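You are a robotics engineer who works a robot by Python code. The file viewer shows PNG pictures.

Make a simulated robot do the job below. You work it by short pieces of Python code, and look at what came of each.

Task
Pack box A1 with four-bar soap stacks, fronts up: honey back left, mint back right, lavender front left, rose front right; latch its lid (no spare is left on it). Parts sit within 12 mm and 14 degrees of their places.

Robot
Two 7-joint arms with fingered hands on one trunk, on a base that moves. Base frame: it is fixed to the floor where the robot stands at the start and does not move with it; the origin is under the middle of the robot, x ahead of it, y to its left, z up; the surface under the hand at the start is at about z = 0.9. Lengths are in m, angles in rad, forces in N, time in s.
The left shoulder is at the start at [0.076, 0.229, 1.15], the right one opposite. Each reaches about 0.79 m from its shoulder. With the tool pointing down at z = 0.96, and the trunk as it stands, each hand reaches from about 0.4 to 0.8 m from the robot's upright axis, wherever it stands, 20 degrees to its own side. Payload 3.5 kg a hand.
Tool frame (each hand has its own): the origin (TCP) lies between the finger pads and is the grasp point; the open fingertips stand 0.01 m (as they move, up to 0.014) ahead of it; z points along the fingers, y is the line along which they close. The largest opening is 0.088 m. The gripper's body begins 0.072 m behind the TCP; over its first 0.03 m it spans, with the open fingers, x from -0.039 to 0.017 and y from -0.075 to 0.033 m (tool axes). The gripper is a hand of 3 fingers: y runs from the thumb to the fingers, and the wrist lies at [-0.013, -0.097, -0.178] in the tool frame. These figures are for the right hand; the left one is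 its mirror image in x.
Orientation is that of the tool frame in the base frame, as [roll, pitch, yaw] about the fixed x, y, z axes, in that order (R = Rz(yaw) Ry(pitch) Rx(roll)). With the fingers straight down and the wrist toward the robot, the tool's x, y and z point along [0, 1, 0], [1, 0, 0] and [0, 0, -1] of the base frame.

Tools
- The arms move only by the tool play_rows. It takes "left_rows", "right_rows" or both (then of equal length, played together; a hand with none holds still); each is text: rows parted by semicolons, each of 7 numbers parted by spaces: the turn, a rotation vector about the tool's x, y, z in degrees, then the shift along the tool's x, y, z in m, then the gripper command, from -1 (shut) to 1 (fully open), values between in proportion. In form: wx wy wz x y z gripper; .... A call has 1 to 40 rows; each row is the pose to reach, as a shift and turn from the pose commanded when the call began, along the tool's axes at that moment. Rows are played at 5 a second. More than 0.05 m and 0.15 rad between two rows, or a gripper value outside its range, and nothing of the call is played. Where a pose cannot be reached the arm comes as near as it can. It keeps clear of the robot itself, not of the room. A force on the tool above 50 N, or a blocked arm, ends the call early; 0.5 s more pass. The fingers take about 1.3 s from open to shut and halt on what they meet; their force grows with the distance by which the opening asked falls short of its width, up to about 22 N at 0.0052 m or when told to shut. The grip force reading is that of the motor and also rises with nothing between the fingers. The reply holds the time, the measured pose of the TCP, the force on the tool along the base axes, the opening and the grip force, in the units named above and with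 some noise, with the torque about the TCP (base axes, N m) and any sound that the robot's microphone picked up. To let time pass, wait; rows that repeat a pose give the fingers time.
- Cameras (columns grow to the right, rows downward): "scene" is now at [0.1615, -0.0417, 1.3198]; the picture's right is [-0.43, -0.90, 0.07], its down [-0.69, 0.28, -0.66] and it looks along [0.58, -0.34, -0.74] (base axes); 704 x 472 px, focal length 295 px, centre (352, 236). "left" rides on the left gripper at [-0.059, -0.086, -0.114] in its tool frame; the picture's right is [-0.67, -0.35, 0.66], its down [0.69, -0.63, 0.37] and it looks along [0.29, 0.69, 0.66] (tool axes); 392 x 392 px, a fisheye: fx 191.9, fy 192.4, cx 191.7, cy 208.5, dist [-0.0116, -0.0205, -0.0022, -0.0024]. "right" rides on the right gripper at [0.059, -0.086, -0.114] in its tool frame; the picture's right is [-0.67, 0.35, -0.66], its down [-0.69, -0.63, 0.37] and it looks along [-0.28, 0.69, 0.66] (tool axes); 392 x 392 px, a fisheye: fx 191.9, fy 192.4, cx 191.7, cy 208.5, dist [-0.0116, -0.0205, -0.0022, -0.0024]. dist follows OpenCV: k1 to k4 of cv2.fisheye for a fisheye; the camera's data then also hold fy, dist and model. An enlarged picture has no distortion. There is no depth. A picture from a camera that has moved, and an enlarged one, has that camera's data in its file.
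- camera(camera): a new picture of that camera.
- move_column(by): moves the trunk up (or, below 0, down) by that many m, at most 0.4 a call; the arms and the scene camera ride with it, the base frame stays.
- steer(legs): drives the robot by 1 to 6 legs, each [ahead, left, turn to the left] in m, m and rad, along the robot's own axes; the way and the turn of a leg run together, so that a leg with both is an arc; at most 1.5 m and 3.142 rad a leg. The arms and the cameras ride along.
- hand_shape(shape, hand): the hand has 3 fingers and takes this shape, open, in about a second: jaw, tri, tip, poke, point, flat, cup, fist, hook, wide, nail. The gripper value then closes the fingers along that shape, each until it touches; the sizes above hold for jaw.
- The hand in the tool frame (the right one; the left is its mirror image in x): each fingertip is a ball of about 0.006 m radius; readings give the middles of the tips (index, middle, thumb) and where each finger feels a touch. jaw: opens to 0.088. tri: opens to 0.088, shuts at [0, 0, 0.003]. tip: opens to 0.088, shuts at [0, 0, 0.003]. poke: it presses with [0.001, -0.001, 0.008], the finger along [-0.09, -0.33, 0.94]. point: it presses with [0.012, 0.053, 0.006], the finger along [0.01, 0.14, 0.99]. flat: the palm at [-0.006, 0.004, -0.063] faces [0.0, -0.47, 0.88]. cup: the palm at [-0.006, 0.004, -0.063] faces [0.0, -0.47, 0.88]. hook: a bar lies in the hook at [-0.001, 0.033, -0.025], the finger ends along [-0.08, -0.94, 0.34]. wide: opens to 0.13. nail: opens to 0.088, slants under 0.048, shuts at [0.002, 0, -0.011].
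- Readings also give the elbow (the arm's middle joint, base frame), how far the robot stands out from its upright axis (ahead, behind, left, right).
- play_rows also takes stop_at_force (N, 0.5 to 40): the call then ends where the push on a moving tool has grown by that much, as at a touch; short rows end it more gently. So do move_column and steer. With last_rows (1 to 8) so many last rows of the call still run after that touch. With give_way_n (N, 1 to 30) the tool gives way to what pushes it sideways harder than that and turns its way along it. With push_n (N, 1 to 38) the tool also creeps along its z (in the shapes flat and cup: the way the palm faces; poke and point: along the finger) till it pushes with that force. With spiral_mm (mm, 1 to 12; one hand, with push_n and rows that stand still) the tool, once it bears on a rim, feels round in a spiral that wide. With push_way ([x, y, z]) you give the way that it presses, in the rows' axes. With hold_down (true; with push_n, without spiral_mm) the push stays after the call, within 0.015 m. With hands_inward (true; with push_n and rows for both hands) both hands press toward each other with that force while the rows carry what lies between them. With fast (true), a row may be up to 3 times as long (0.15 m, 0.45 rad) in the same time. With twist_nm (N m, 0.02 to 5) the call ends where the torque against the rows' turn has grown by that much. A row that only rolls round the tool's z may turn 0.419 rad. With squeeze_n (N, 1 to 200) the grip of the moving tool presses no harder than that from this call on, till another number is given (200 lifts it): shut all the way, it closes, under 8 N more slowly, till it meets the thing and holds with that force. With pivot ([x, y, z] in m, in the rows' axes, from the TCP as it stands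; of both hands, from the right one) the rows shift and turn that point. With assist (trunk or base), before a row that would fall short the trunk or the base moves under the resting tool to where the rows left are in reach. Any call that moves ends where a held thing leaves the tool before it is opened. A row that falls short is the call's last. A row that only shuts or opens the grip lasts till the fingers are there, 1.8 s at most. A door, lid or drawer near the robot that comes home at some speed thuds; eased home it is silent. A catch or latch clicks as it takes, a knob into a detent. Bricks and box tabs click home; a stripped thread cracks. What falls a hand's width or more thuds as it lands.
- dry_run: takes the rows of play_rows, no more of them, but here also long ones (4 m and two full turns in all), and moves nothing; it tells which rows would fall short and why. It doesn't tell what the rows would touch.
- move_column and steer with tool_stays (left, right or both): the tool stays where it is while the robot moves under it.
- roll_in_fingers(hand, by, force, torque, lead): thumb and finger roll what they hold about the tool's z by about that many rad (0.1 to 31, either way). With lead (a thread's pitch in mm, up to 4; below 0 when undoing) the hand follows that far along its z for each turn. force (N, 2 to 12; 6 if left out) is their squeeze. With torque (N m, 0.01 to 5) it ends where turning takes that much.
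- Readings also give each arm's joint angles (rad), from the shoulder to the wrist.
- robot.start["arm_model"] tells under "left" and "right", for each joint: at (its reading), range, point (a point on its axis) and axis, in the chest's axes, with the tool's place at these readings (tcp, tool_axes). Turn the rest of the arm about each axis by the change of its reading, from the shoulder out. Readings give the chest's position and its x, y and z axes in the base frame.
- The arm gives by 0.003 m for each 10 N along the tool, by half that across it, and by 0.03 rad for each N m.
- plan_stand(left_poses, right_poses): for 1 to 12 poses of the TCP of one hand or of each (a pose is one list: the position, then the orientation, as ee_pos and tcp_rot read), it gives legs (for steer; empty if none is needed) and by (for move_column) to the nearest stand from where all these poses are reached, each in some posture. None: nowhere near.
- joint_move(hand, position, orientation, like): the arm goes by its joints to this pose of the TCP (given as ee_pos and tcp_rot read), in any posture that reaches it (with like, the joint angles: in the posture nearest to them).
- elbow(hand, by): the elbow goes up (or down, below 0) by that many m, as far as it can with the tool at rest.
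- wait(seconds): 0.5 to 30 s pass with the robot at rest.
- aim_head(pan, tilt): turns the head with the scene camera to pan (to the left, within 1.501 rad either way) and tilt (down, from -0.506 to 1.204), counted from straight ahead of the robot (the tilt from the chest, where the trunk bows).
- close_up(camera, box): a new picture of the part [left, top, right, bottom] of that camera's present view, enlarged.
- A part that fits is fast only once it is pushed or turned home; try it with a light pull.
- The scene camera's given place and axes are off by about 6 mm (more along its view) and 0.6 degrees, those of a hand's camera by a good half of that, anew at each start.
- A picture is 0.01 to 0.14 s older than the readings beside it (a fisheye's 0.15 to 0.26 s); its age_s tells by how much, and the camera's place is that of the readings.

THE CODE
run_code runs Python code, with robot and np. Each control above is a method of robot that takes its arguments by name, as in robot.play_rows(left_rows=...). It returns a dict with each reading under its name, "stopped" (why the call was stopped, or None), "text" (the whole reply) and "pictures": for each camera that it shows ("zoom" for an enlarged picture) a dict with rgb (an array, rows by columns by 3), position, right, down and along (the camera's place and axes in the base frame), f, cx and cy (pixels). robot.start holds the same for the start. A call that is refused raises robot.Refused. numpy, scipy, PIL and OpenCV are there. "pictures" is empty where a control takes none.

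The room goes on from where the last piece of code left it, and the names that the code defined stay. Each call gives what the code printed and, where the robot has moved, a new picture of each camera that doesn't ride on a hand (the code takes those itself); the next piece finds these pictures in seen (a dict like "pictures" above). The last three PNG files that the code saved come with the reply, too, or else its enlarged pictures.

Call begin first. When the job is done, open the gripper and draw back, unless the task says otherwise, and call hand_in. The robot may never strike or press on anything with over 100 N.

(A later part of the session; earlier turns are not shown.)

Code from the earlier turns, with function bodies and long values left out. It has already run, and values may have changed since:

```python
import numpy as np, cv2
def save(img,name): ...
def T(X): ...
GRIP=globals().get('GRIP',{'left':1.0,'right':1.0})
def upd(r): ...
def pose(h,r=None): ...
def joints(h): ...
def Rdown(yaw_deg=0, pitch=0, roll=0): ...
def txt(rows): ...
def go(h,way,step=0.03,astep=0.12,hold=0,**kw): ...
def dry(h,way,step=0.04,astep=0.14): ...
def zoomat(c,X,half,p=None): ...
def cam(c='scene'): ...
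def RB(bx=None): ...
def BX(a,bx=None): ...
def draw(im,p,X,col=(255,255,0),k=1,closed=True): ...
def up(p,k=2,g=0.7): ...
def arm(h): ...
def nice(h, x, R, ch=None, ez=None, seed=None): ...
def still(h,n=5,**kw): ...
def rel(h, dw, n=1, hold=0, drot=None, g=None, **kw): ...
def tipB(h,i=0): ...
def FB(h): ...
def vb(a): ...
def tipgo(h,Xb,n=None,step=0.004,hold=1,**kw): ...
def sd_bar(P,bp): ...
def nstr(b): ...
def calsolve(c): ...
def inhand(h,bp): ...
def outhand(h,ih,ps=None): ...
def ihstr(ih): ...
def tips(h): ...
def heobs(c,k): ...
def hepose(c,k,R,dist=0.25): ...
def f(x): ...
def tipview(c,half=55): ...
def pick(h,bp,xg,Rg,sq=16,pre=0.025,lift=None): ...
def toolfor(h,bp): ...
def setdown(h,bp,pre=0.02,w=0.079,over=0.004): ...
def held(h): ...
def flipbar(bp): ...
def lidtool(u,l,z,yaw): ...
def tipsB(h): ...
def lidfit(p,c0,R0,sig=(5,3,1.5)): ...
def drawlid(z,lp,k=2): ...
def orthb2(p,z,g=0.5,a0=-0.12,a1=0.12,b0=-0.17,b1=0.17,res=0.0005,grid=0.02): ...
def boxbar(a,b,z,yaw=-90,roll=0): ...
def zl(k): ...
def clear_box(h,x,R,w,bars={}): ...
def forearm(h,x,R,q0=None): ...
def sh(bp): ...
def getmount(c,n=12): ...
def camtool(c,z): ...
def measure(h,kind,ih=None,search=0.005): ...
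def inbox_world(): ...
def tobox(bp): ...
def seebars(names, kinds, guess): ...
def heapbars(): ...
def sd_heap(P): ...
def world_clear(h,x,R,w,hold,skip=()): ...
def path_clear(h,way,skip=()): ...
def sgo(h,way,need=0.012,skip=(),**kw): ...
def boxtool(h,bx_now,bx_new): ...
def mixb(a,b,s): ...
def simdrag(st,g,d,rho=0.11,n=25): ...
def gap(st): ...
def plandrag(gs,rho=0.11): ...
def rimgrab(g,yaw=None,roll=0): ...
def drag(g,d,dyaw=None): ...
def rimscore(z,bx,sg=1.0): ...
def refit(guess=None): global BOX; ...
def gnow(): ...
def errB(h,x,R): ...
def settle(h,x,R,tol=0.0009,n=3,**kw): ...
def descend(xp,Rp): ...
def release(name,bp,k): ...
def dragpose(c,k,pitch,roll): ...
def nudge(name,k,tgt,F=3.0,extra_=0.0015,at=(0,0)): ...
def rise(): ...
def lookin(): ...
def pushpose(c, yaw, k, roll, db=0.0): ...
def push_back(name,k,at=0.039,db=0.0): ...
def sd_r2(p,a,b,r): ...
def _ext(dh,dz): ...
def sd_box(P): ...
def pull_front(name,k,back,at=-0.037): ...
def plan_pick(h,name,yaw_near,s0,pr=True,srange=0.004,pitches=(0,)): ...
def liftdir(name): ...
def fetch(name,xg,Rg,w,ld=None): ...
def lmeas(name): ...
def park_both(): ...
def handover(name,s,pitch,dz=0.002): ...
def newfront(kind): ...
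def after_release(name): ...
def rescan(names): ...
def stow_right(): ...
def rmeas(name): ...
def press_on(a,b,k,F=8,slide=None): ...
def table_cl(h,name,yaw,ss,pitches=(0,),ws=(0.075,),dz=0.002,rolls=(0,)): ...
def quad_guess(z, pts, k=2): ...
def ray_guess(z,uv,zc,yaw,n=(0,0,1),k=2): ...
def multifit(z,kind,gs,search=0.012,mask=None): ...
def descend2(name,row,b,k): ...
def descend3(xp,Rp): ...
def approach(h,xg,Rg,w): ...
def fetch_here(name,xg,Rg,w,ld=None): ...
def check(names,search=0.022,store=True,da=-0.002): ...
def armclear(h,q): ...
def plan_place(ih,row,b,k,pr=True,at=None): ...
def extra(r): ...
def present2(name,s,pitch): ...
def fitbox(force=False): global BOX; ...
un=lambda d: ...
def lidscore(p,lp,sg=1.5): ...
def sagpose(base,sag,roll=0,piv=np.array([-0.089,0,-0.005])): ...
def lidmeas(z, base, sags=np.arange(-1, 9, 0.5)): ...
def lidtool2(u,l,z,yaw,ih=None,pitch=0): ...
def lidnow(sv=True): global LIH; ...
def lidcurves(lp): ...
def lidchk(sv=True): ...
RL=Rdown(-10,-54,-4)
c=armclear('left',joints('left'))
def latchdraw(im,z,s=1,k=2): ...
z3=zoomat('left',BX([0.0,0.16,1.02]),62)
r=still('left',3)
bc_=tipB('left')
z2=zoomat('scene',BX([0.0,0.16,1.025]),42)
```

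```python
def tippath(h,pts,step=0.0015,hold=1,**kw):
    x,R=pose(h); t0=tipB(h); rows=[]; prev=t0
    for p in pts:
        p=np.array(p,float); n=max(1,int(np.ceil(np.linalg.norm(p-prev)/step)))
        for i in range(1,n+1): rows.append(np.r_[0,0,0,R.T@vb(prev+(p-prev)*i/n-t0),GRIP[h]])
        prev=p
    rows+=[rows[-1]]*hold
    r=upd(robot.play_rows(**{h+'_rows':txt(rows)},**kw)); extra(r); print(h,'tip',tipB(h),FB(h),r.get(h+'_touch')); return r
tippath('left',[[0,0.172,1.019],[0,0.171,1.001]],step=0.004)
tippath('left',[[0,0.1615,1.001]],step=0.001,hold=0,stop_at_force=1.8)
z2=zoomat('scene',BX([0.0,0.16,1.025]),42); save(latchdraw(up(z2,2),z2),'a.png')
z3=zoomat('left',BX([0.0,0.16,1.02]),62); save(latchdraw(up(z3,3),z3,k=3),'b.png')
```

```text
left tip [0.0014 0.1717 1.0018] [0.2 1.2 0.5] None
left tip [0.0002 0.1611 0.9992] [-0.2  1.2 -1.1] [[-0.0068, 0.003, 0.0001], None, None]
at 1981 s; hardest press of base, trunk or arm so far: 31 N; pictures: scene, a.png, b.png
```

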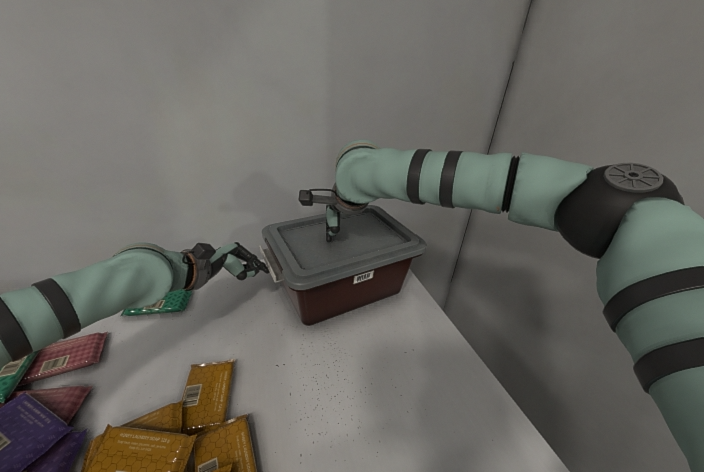

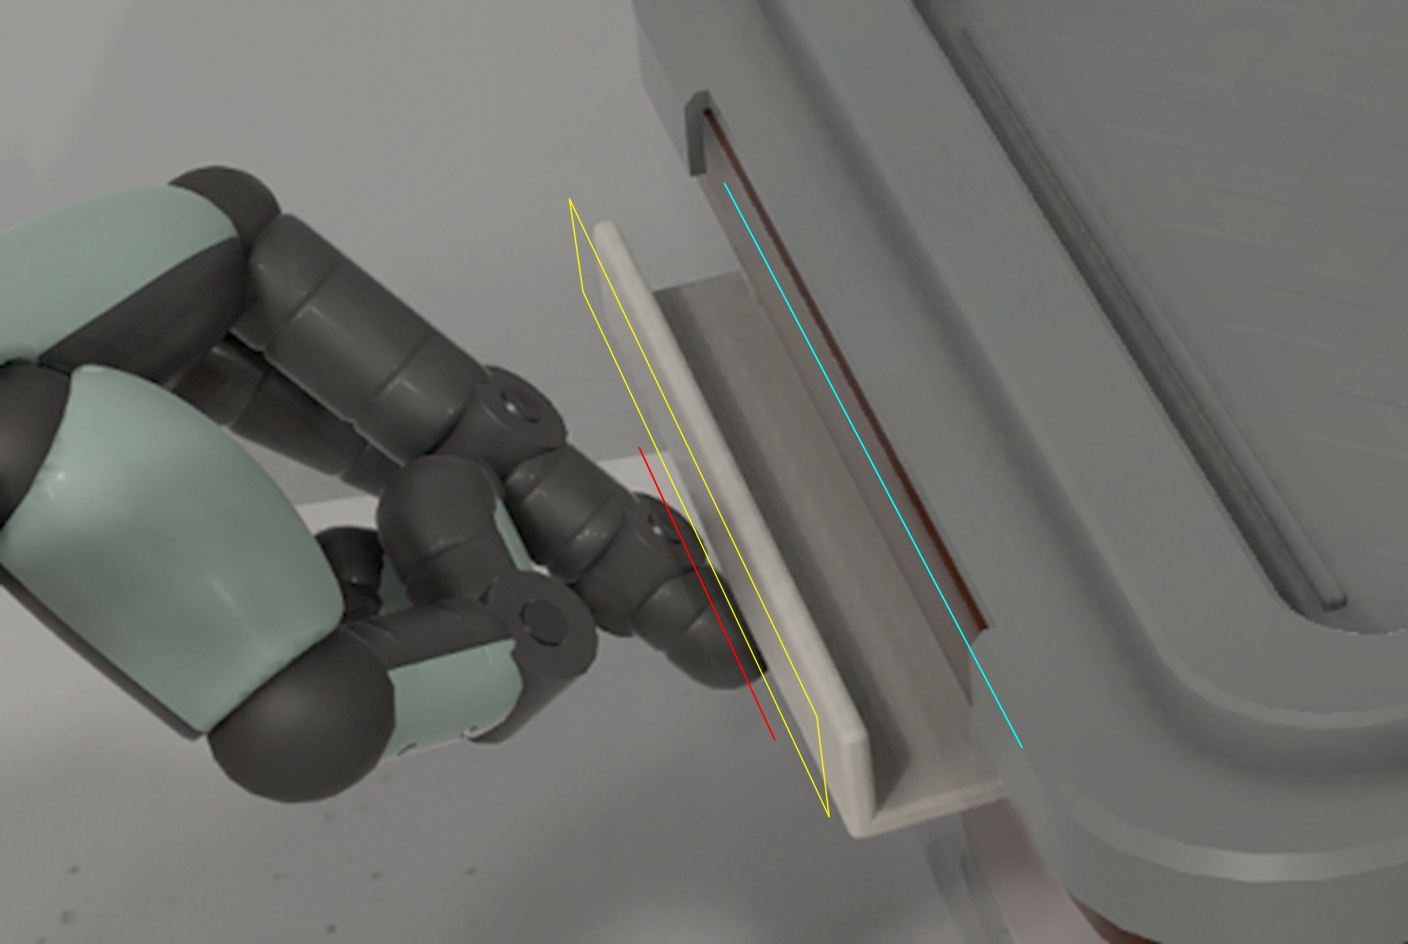

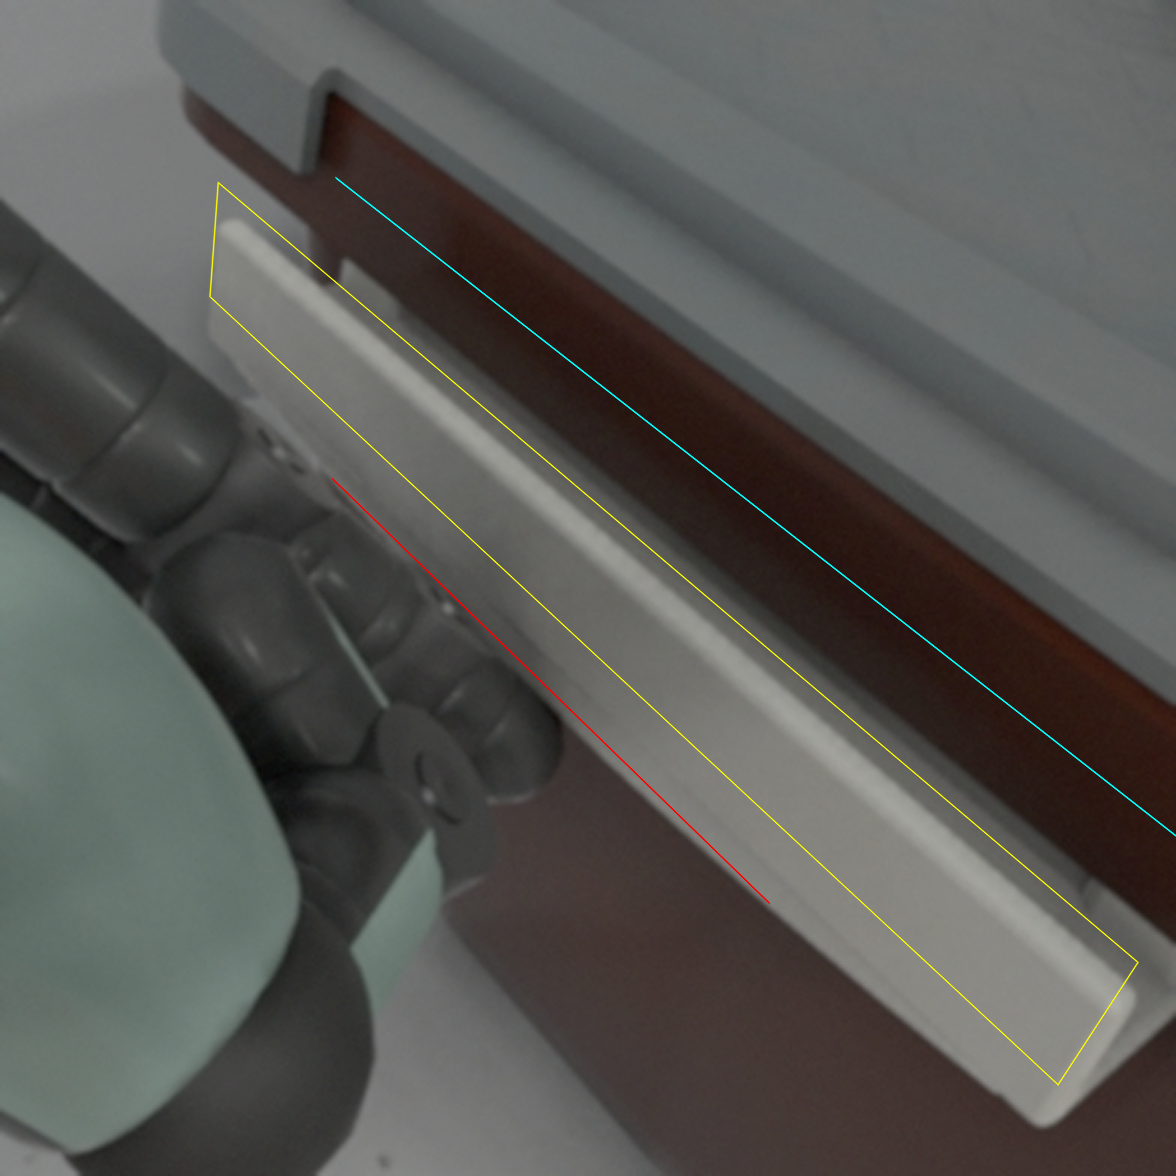

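```python
r=upd(robot.wait(seconds=0.6)); print([l for l in r['text'].split('\n') if l.startswith(('right_','left_mean','left_contact','chest'))]); print(tipsB('right'),FB('right'))
lp,z=lidchk()
```

```text
['left_contact_force: [0.8, -0.3, -1.6]', 'left_mean force: [0.51, 0.56, -0.52]', 'right_ee_pos: [0.5533, -0.6855, 1.0389]', 'right_tcp_rot: [3.141, -0.143, 0.994]', 'right_contact_force: [1.4, -3.1, 10.9]', 'right_mean force: [1.28, -1.14, 7.93]', 'right_still pressing with: 10', 'right_wrist_torque: [0.06, 0.01, 0.02]', 'right_opening: 0.0001', 'right_grasp_force: 0.1', 'right_shape: poke', 'right_fingertips: [[0.0025, -0.0069, -0.001], [-0.0062, -0.0032, -0.0402], [0.0051, -0.0017, -0.0334]]', 'right_touch: [[0.0022, -0.0067, 0.0053], -, -]', 'right_joint angles: [1.909, 0.944, -1.646, 1.347, 1.724, -1.154, 1.478]', 'right_elbow: [0.171, -0.7346, 1.2427]', 'chest position: [0.0135, -0.2804, 1.1363]', 'chest axes: [[0.9125, -0.3783, -0.1556], [0.383, 0.9237, 0.0], [0.1437, -0.0596, 0.9878]]']
[[-0.0071, 0.035, 1.0402], [-0.0086, 0.0204, 1.0778], [-0.003, 0.0313, 1.0727]] [ 2.  -2.7 10.9]
grid [3.94 0.5  0.  ] refined [ 2.  -2.7 -1.5  0.4 -1.   0.1] 5.05
lid in box [   2.    -2.7 1041.2] yaw 0.05 n [ 0.001 -0.003  1.   ]
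at 1982 s; hardest press of base, trunk or arm so far: 31 N; pictures: scene, a.png
```

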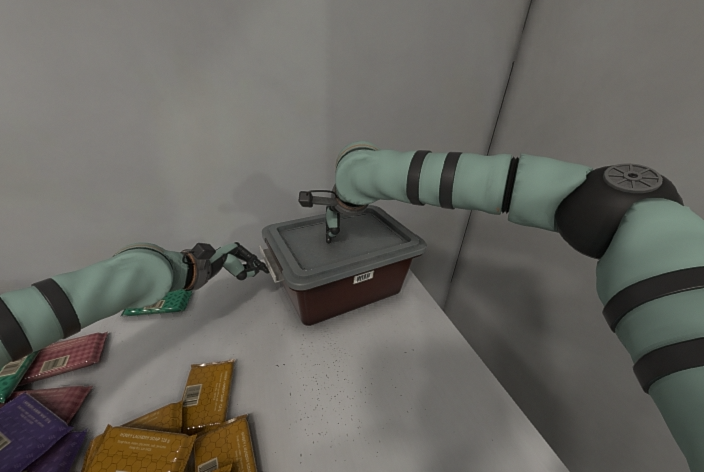

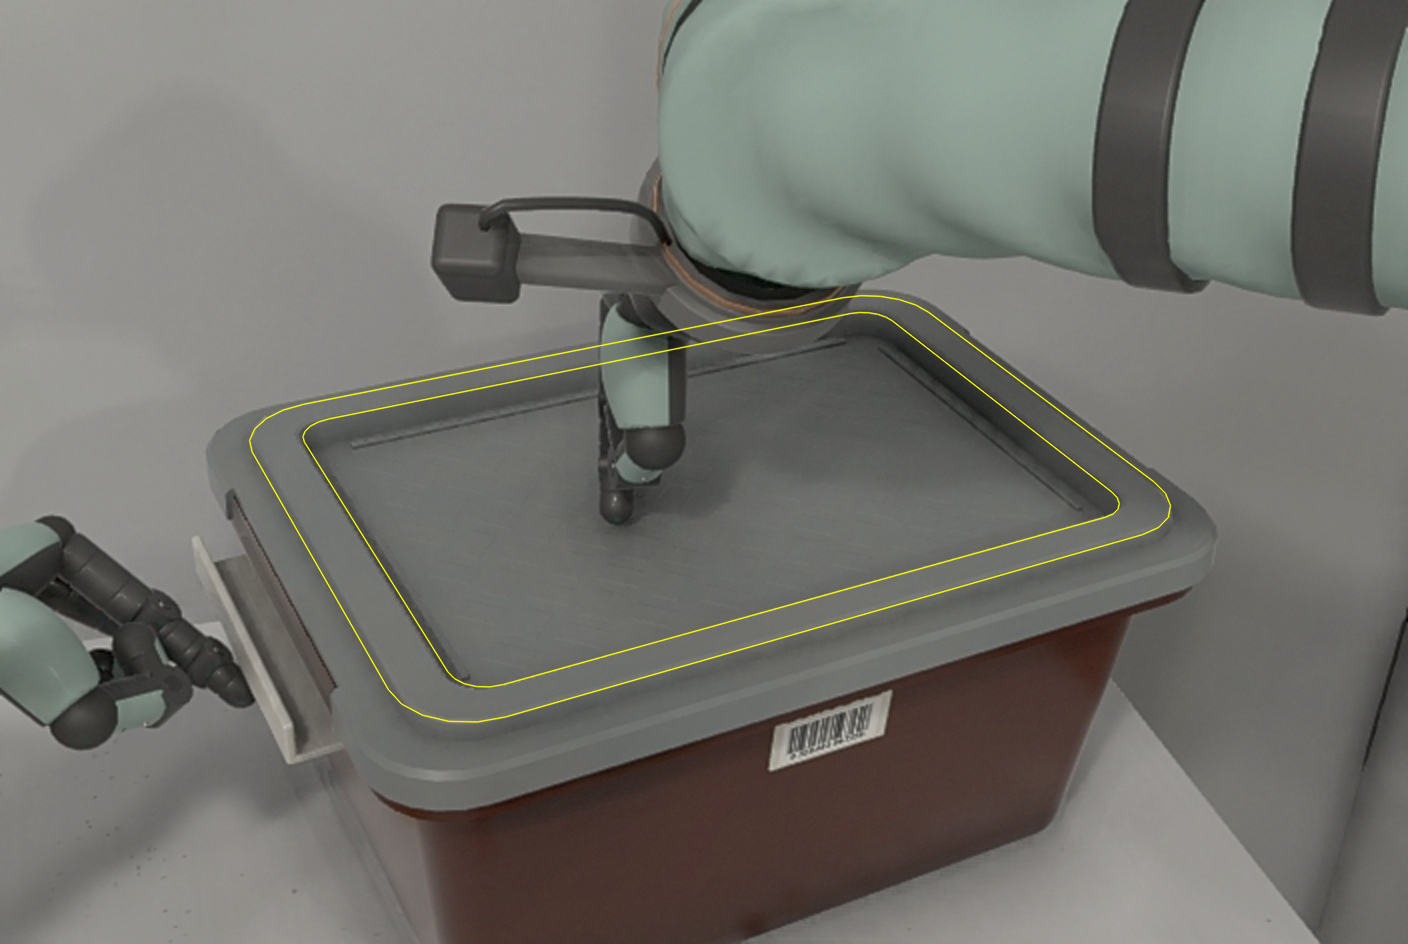

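```python
tippath('left',[[0,0.1642,1.0058],[0,0.1656,1.0125],[0,0.1655,1.018]],step=0.0015,hold=1,stop_at_force=5)
z2=zoomat('scene',BX([0.0,0.16,1.025]),42); save(up(z2,2),'a.png')
z3=zoomat('left',BX([0.0,0.16,1.02]),62); save(up(z3,3),'b.png')
```

```text
left tip [0.0008 0.1647 1.0165] [-0.4 -0.1  0.1] None
at 1986 s; hardest press of base, trunk or arm so far: 31 N; pictures: scene, a.png, b.png
```

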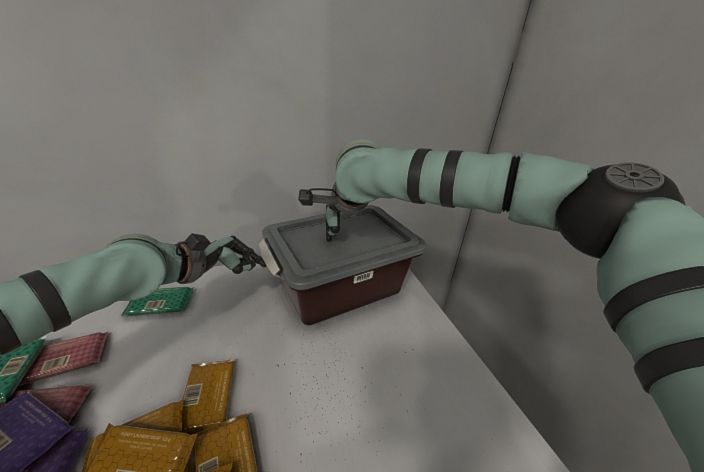

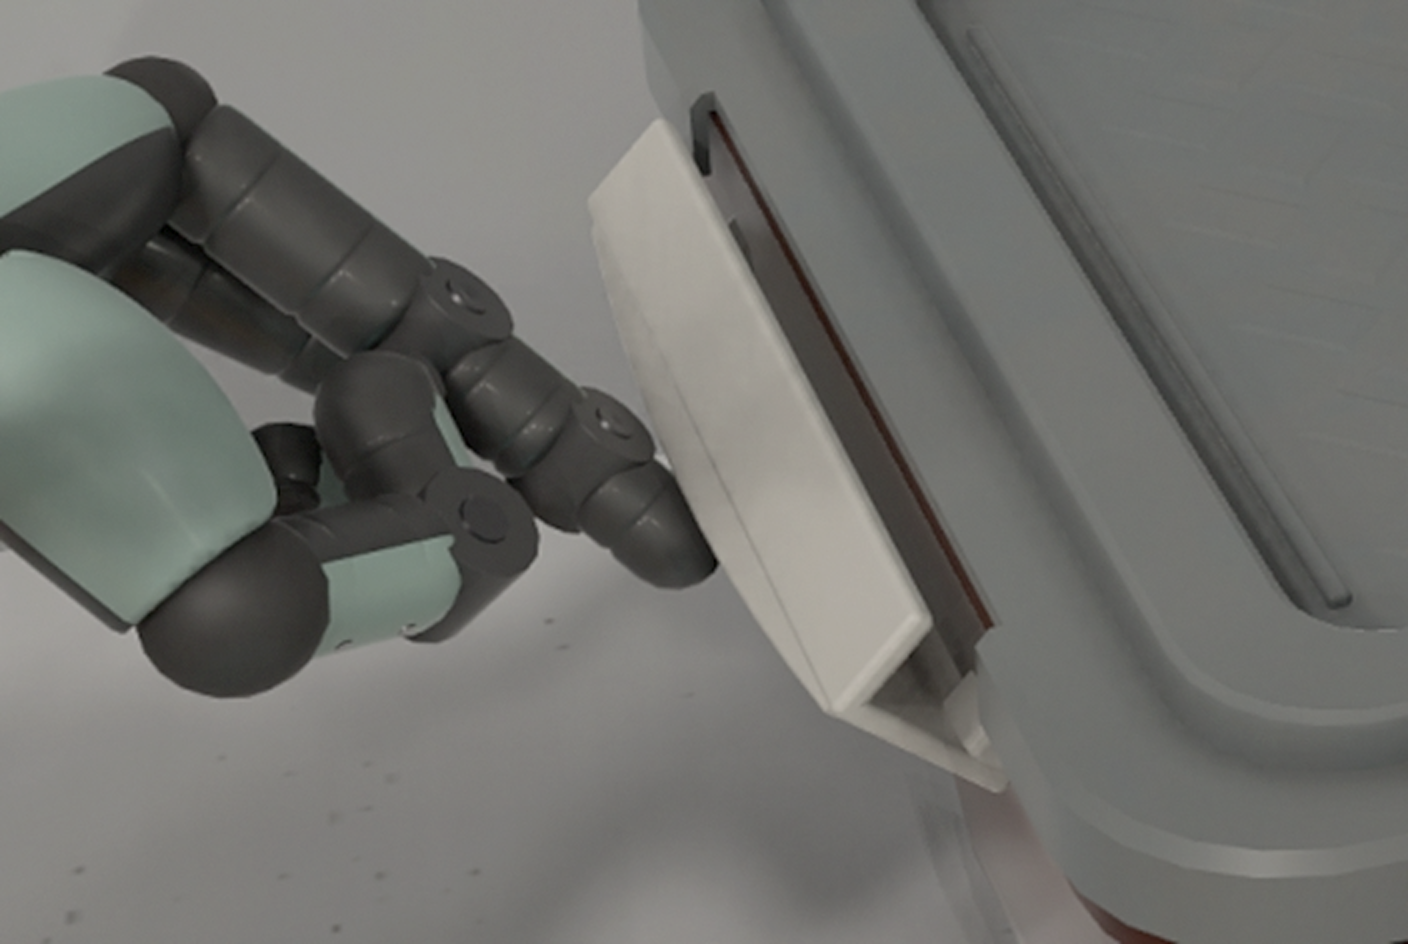

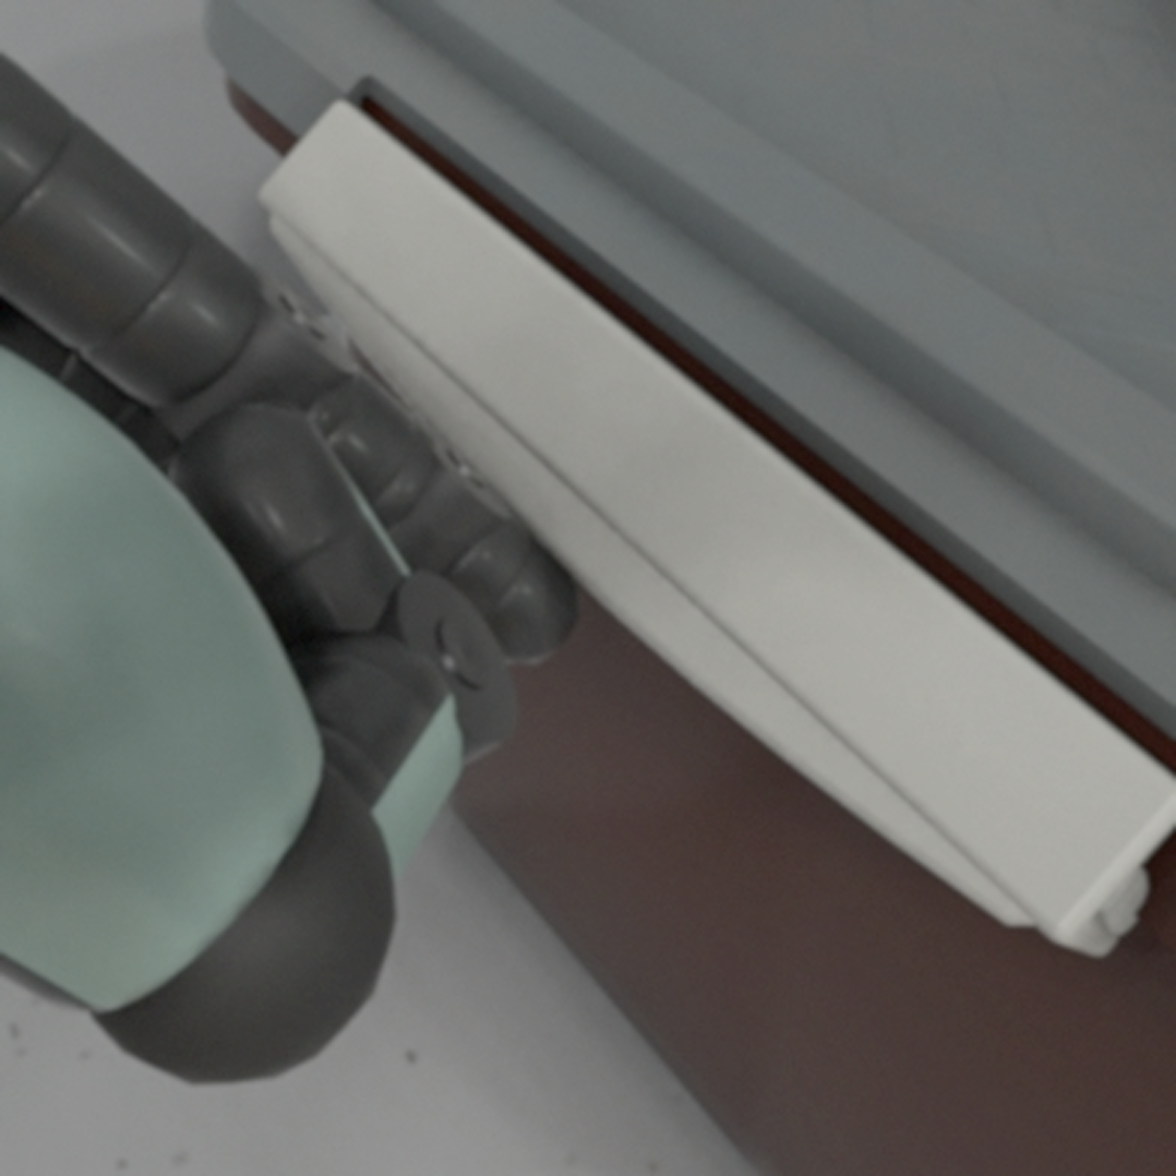

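```python
r=tippath('left',[[0,0.1648,1.024],[0,0.1635,1.030],[0,0.162,1.034]],step=0.0012,hold=1,stop_at_force=4)
z2=zoomat('scene',BX([0.0,0.15,1.03]),42); save(up(z2,2),'a.png')
z3=zoomat('left',BX([0.0,0.15,1.03]),75); save(up(z3,3),'b.png')
```

```text
heard: click
left tip [-0.0003  0.1626  1.0337] [0.9 0.6 0.1] None
at 1990 s; hardest press of base, trunk or arm so far: 31 N; pictures: scene, a.png, b.png
```

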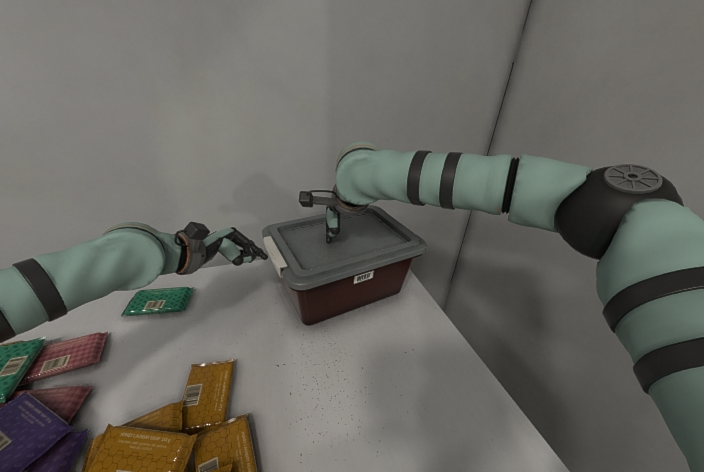

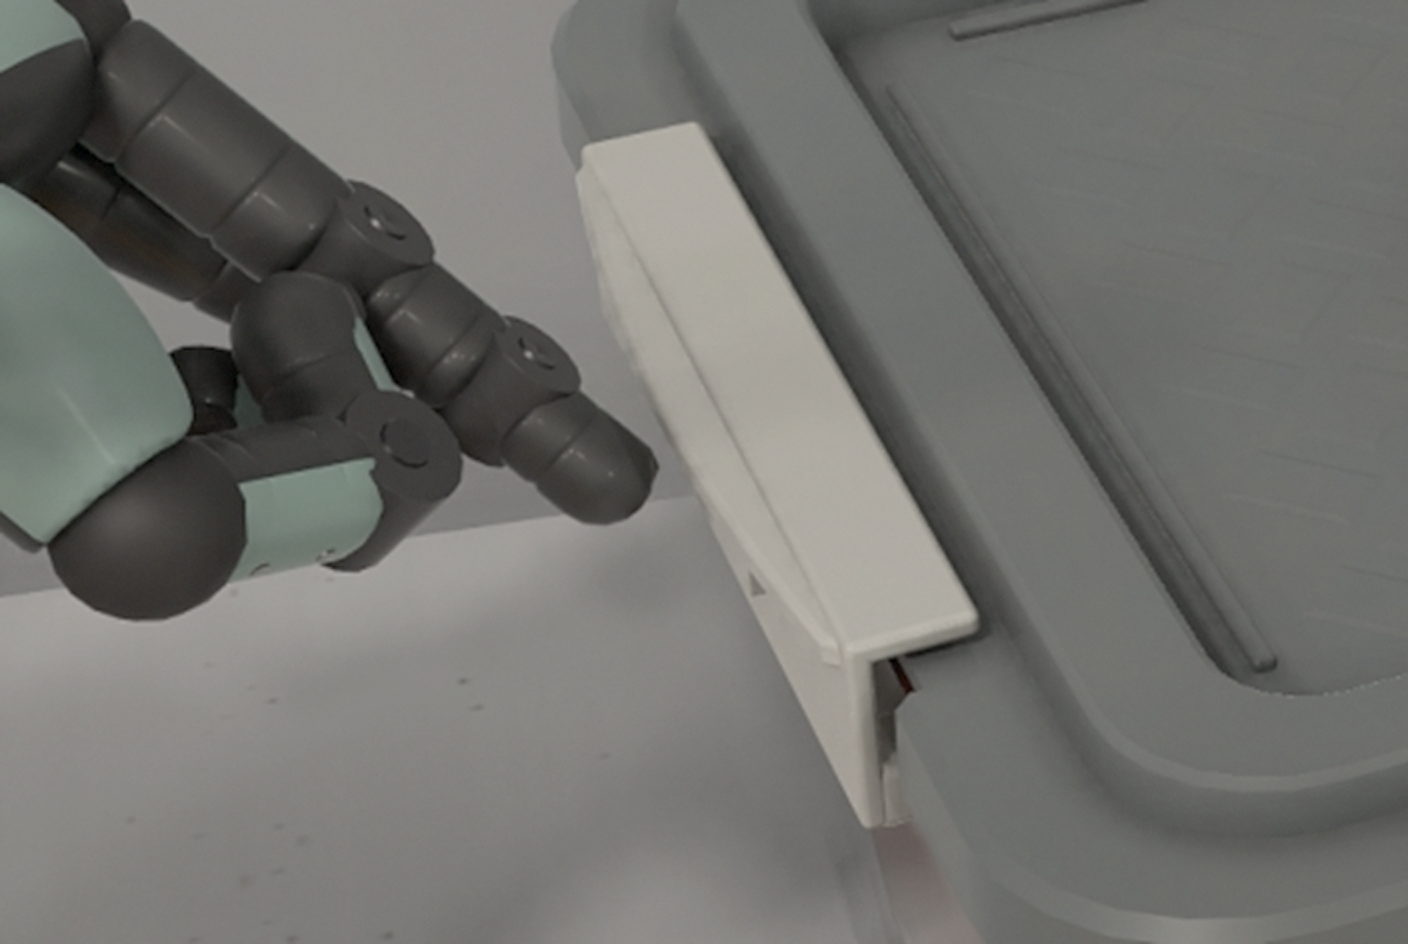

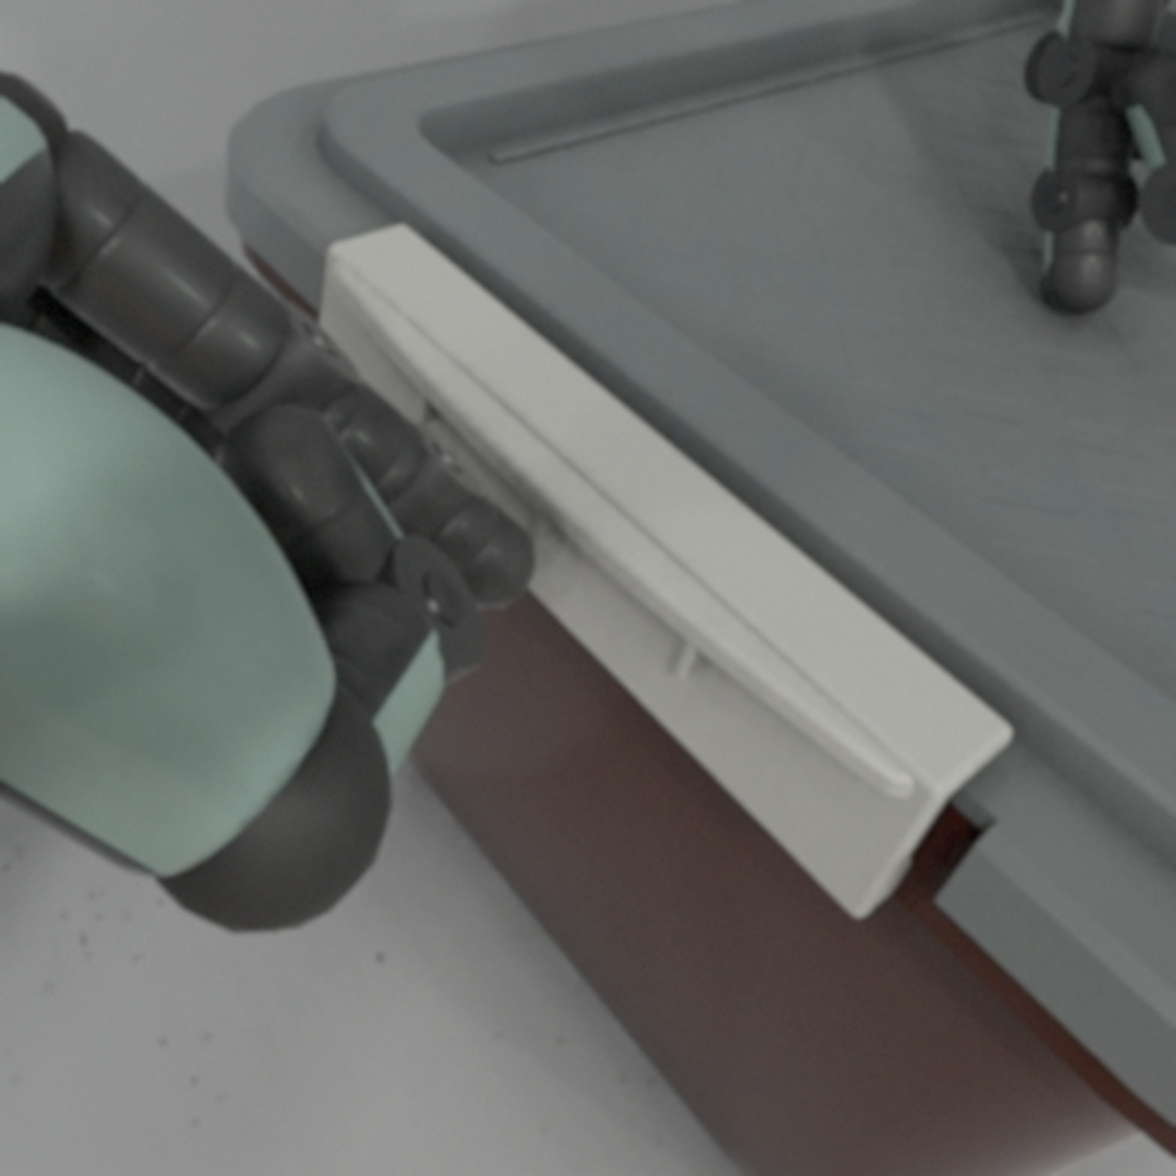

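```python
r=tippath('left',[[0,0.1625,1.0385],[0,0.150,1.0385]],step=0.001,hold=0,stop_at_force=3.5)
z2=zoomat('scene',BX([0.0,0.15,1.03]),42); save(up(z2,2),'a.png')
r=tippath('left',[[0,0.19,1.045],[0,0.20,1.09]],step=0.01)
r=rel('right',[0,0,0.06],n=5); tips('right')
for yaw in (-25,-10,5):
    for pit in (35,45,55):
        for rl in (0,-15):
            Rr=Rdown(yaw,pit,rl); fd=RB().T@Rr@np.array([-0.09,-0.33,0.94]); 
            for aa in (0,-0.025):
                P=BX([aa,-0.166,1.003]); b=nice('right',P,Rr)
                print(yaw,pit,rl,aa,'finger',fd.round(2),'tilt %.0f'%np.degrees(np.arctan2(fd[1],-fd[2])),nstr(b) if b is not None else None,'wrist',T(P+Rr@np.array([-0.013,-0.097,-0.178])).round(2))
```

```text
STOPPED: stopped in row 7 (left hand): the force on the tool changed by as much as was asked; the commanded pose now lies on the row's line, as far along as the tool got
left tip [-0.0016  0.1645  1.0416] [ 1.2  0.9 -0.2] [[-0.0041, 0.0032, 0.0093], None, None]
left tip [-0.0002  0.1973  1.0881] [ 0.4 -0.   0.1] None
right tips [[1.9, 0.4, 2.3], [-6.9, -3.2, -40.1], [5.5, -1.9, -34.0]] touch [] op 0.0001 gf 0.1
-25 35 0 0 finger [-0.    0.57 -0.82] tilt 35 [ 1.28  1.16 -0.96  1.11  1.72 -0.89  1.1 ] elbow [ 0.39 -0.7   1.13] mg 1.14 wrist [ 0.68 -0.67  1.14]
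-25 35 0 -0.025 finger [-0.    0.57 -0.82] tilt 35 [ 1.23  1.26 -0.96  1.26  1.7  -0.86  1.17] elbow [ 0.37 -0.72  1.14] mg 1.16 wrist [ 0.65 -0.68  1.14]
-25 35 -15 0 finger [ 0.22  0.45 -0.87] tilt 27 [ 1.11  1.18 -0.81  1.38  1.09 -0.82  1.6 ] elbow [ 0.37 -0.72  1.1 ] mg 1.34 wrist [ 0.64 -0.64  1.12]
-25 35 -15 -0.025 finger [ 0.22  0.45 -0.87] tilt 27 [ 1.03  1.25 -0.76  1.5   1.07 -0.85  1.66] elbow [ 0.35 -0.74  1.1 ] mg 1.21 wrist [ 0.62 -0.64  1.12]
-25 45 0 0 finger [ 0.08  0.68 -0.73] tilt 43 [ 1.18  1.17 -0.86  1.12  1.83 -0.76  0.99] elbow [ 0.38 -0.71  1.11] mg 1.03 wrist [ 0.67 -0.69  1.12]
-25 45 0 -0.025 finger [ 0.08  0.68 -0.73] tilt 43 [ 1.12  1.27 -0.88  1.26  1.81 -0.71  1.06] elbow [ 0.36 -0.73  1.12] mg 1.05 wrist [ 0.64 -0.7   1.12]
-25 45 -15 0 finger [ 0.31  0.57 -0.77] tilt 36 [ 0.98  1.16 -0.66  1.37  1.07 -0.7   1.58] elbow [ 0.36 -0.72  1.08] mg 1.34 wrist [ 0.64 -0.65  1.1 ]
-25 45 -15 -0.025 finger [ 0.31  0.57 -0.77] tilt 36 [ 0.88  1.2  -0.58  1.49  1.05 -0.73  1.64] elbow [ 0.34 -0.74  1.08] mg 1.22 wrist [ 0.61 -0.66  1.1 ]
-25 55 0 0 finger [ 0.14  0.78 -0.61] tilt 52 [ 1.06  1.14 -0.71  1.1   1.95 -0.68  0.85] elbow [ 0.37 -0.72  1.09] mg 0.91 wrist [ 0.66 -0.71  1.09]
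-25 55 0 -0.025 finger [ 0.14  0.78 -0.61] tilt 52 [ 0.99  1.23 -0.72  1.24  1.94 -0.62  0.91] elbow [ 0.35 -0.74  1.09] mg 0.92 wrist [ 0.63 -0.71  1.09]
-25 55 -15 0 finger [ 0.38  0.67 -0.64] tilt 46 [ 0.87  1.09 -0.5   1.36  1.08 -0.59  1.53] elbow [ 0.35 -0.72  1.05] mg 1.35 wrist [ 0.63 -0.67  1.08]
-25 55 -15 -0.025 finger [ 0.38  0.67 -0.64] tilt 46 [ 0.75  1.11 -0.38  1.48  1.05 -0.65  1.56] elbow [ 0.33 -0.73  1.04] mg 1.24 wrist [ 0.61 -0.67  1.08]
-10 35 0 0 finger [-0.15  0.55 -0.82] tilt 34 [ 1.28  1.04 -0.78  0.84  2.04 -1.09  0.57] elbow [ 0.41 -0.68  1.12] mg 0.83 wrist [ 0.7  -0.7   1.14]
-10 35 0 -0.025 finger [-0.15  0.55 -0.82] tilt 34 [ 1.2   1.15 -0.79  1.03  2.03 -1.04  0.65] elbow [ 0.39 -0.71  1.12] mg 0.83 wrist [ 0.67 -0.71  1.14]
-10 35 -15 0 finger [ 0.1   0.49 -0.87] tilt 30 [ 1.16  1.2  -0.88  1.21  1.64 -0.64  0.88] elbow [ 0.37 -0.72  1.11] mg 1.22 wrist [ 0.66 -0.68  1.12]
-10 35 -15 -0.025 finger [ 0.1   0.49 -0.87] tilt 30 [ 1.1   1.29 -0.88  1.35  1.6  -0.6   0.96] elbow [ 0.35 -0.74  1.12] mg 1.27 wrist [ 0.63 -0.68  1.12]
-10 45 0 0 finger [-0.1   0.68 -0.73] tilt 43 [ 1.21  1.01 -0.65  0.77  2.16 -1.1   0.49] elbow [ 0.41 -0.68  1.1 ] mg 0.70 wrist [ 0.69 -0.73  1.12]
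-10 45 0 -0.025 finger [-0.1   0.68 -0.73] tilt 43 [ 1.11  1.11 -0.64  0.97  2.16 -1.04  0.56] elbow [ 0.38 -0.71  1.09] mg 0.70 wrist [ 0.67 -0.73  1.12]
-10 45 -15 0 finger [ 0.15  0.63 -0.77] tilt 39 [ 1.06  1.16 -0.75  1.17  1.81 -0.59  0.74] elbow [ 0.37 -0.72  1.09] mg 1.05 wrist [ 0.65 -0.7   1.1 ]
-10 45 -15 -0.025 finger [ 0.15  0.63 -0.77] tilt 39 [ 1.    1.26 -0.76  1.31  1.78 -0.54  0.81] elbow [ 0.34 -0.74  1.1 ] mg 1.08 wrist [ 0.63 -0.7   1.1 ]
-10 55 0 0 finger [-0.06  0.79 -0.61] tilt 52 [ 1.12  0.82 -0.07  0.68  1.91 -1.31  0.5 ] elbow [ 0.42 -0.66  1.06] mg 0.84 wrist [ 0.69 -0.74  1.09]
-10 55 0 -0.025 finger [-0.06  0.79 -0.61] tilt 52 [ 0.98  0.85 -0.02  0.9   1.9  -1.33  0.61] elbow [ 0.39 -0.67  1.04] mg 0.96 wrist [ 0.66 -0.75  1.09]
-10 55 -15 0 finger [ 0.19  0.74 -0.64] tilt 49 [ 0.96  1.09 -0.56  1.12  1.95 -0.61  0.62] elbow [ 0.36 -0.72  1.06] mg 0.92 wrist [ 0.65 -0.71  1.08]
-10 55 -15 -0.025 finger [ 0.19  0.74 -0.64] tilt 49 [ 0.87  1.17 -0.55  1.26  1.93 -0.56  0.68] elbow [ 0.34 -0.73  1.07] mg 0.94 wrist [ 0.63 -0.72  1.08]
5 35 0 0 finger [-0.29  0.49 -0.82] tilt 31 None wrist [ 0.72 -0.73  1.14]
5 35 0 -0.025 finger [-0.29  0.49 -0.82] tilt 31 [ 1.3   0.98 -0.66  0.64  2.24 -1.38  0.27] elbow [ 0.42 -0.67  1.12] mg 0.62 wrist [ 0.7  -0.74  1.14]
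5 35 -15 0 finger [-0.03  0.5  -0.87] tilt 30 [ 1.13  1.04 -0.6   0.92  2.06 -0.95  0.27] elbow [ 0.4  -0.69  1.09] mg 0.81 wrist [ 0.68 -0.72  1.12]
5 35 -15 -0.025 finger [-0.03  0.5  -0.87] tilt 30 [ 1.04  1.13 -0.58  1.09  2.04 -0.91  0.34] elbow [ 0.37 -0.72  1.09] mg 0.82 wrist [ 0.66 -0.72  1.12]
5 45 0 0 finger [-0.28  0.63 -0.73] tilt 41 None wrist [ 0.73 -0.75  1.12]
5 45 0 -0.025 finger [-0.28  0.63 -0.73] tilt 41 [ 1.31  0.82 -0.13  0.38  1.99 -1.61  0.25] elbow [ 0.44 -0.64  1.11] mg 0.54 wrist [ 0.7  -0.76  1.12]
5 45 -15 0 finger [-0.02  0.64 -0.77] tilt 40 [ 1.1   0.98 -0.49  0.81  2.18 -1.02  0.23] elbow [ 0.4  -0.68  1.08] mg 0.68 wrist [ 0.68 -0.74  1.1 ]
5 45 -15 -0.025 finger [-0.02  0.64 -0.77] tilt 40 [ 0.99  1.06 -0.46  1.    2.17 -0.98  0.31] elbow [ 0.37 -0.71  1.07] mg 0.70 wrist [ 0.66 -0.74  1.1 ]
5 55 0 0 finger [-0.27  0.74 -0.61] tilt 51 None wrist [ 0.73 -0.77  1.09]
5 55 0 -0.025 finger [-0.27  0.74 -0.61] tilt 51 None wrist [ 0.7  -0.78  1.09]
5 55 -15 0 finger [-0.01  0.77 -0.64] tilt 50 [ 1.07  0.78  0.03  0.69  1.94 -1.28  0.3 ] elbow [ 0.41 -0.65  1.04] mg 0.86 wrist [ 0.68 -0.75  1.08]
5 55 -15 -0.025 finger [-0.01  0.77 -0.64] tilt 50 [ 0.94  0.8   0.09  0.9   1.92 -1.3   0.41] elbow [ 0.39 -0.67  1.02] mg 0.94 wrist [ 0.66 -0.75  1.08]
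at 1996 s; hardest press of base, trunk or arm so far: 31 N; pictures: scene, a.png
```

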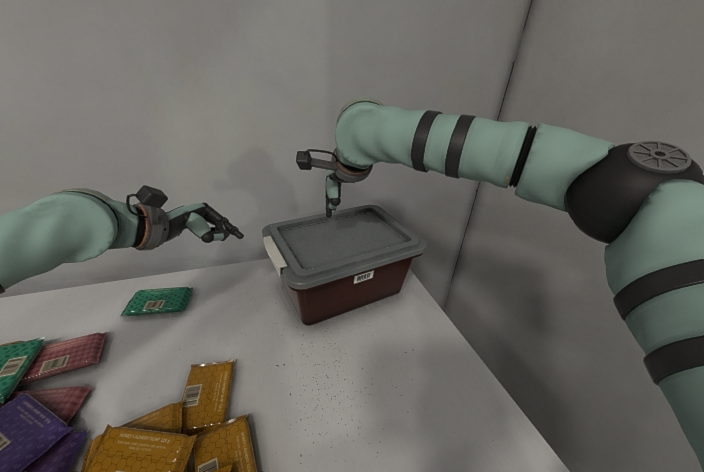

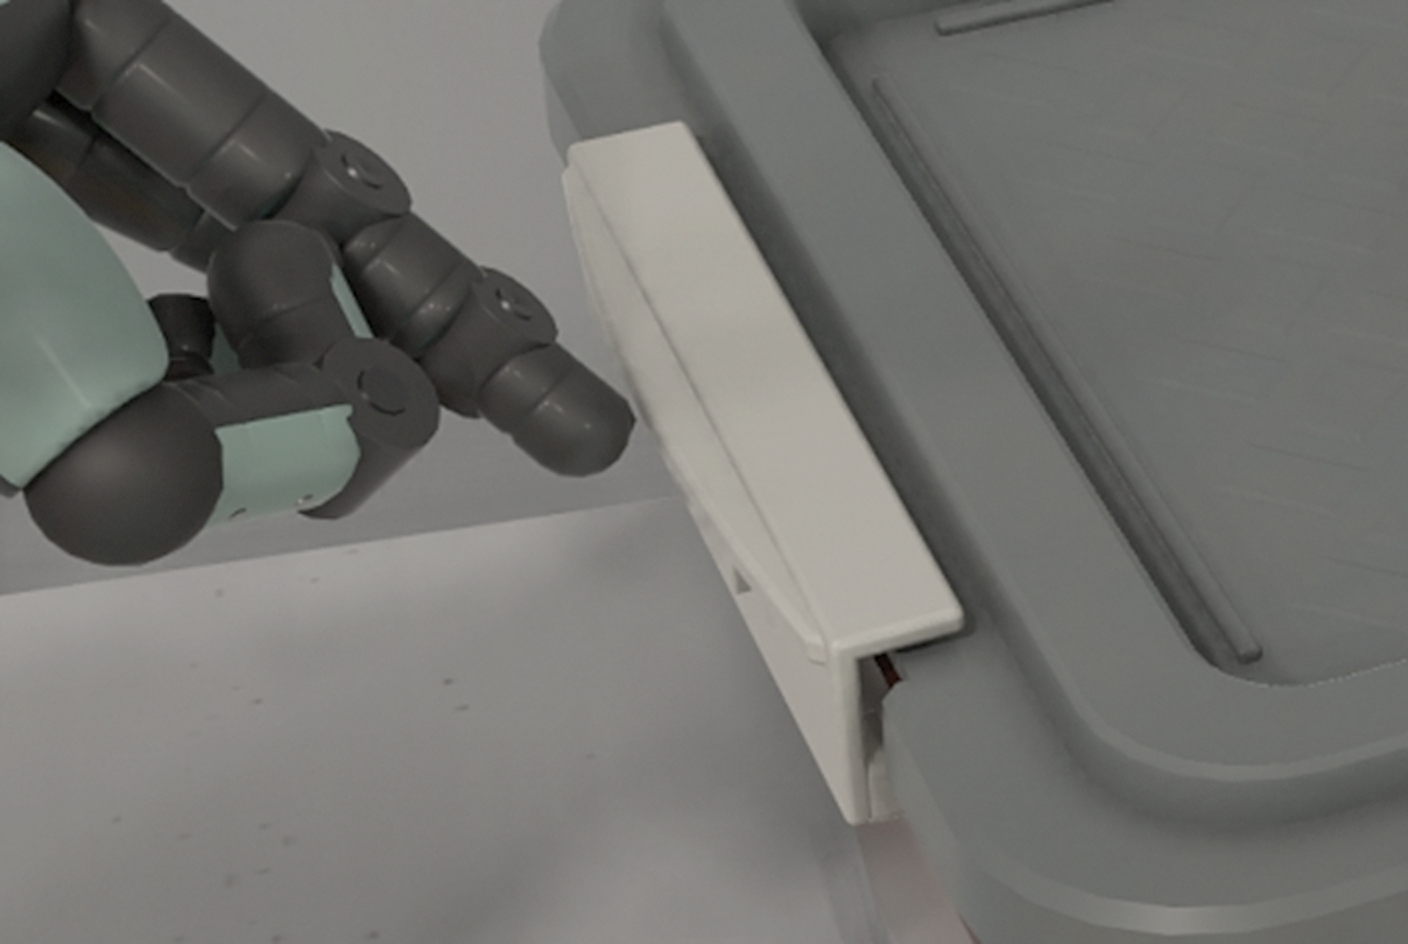

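```python
RR=Rdown(-22,47,0); x,Rn=pose('right')
way=[(BX([0,-0.10,1.11]),Rn,None),(BX([0,-0.21,1.09]),RR,None),(BX([0,-0.195,1.025]),RR,None)]
print(dry('right',way))
go('right',way[:2]); arm('right')
go('right',way[2:]); arm('right'); print(tipsB('right'),FB('right'))
for yaw in (-25,-40,-55):
    for pit in (0,-10):
        Rr=Rdown(yaw,pit,0); b=nice('left',BX([-0.02,0.0,1.04]),Rr); print(yaw,pit,nstr(b) if b is not None else None)
z3=zoomat('right',BX([0.0,-0.16,1.02]),62); save(latchdraw(up(z3,3),z3,s=-1,k=3),'b.png'); save(up(cam('right'),2),'a.png')
```

```text
every row is in reach
right fingertips at the last pose, as now bent (base frame): [[0.508, -0.905, 1.027], [0.48, -0.929, 1.049], [0.49, -0.92, 1.054]]
right q [ 1.48  1.22 -1.15  0.84  2.36 -0.92  0.68] elbow [ 0.392 -0.704  1.182] wrist [ 0.676 -0.743  1.207]
right q [ 1.39  1.23 -1.2   0.95  2.37 -0.73  0.61] elbow [ 0.387 -0.71   1.152] wrist [ 0.675 -0.732  1.14 ]
[[0.0035, -0.1945, 1.0259], [-0.0192, -0.224, 1.0482], [-0.0113, -0.2138, 1.0532]] [-0.5 -0.6 -0.9]
-25 0 None
-25 -10 None
-40 0 None
-40 -10 None
-55 0 None
-55 -10 None
at 2000 s; hardest press of base, trunk or arm so far: 31 N; pictures: scene, b.png, a.png
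```

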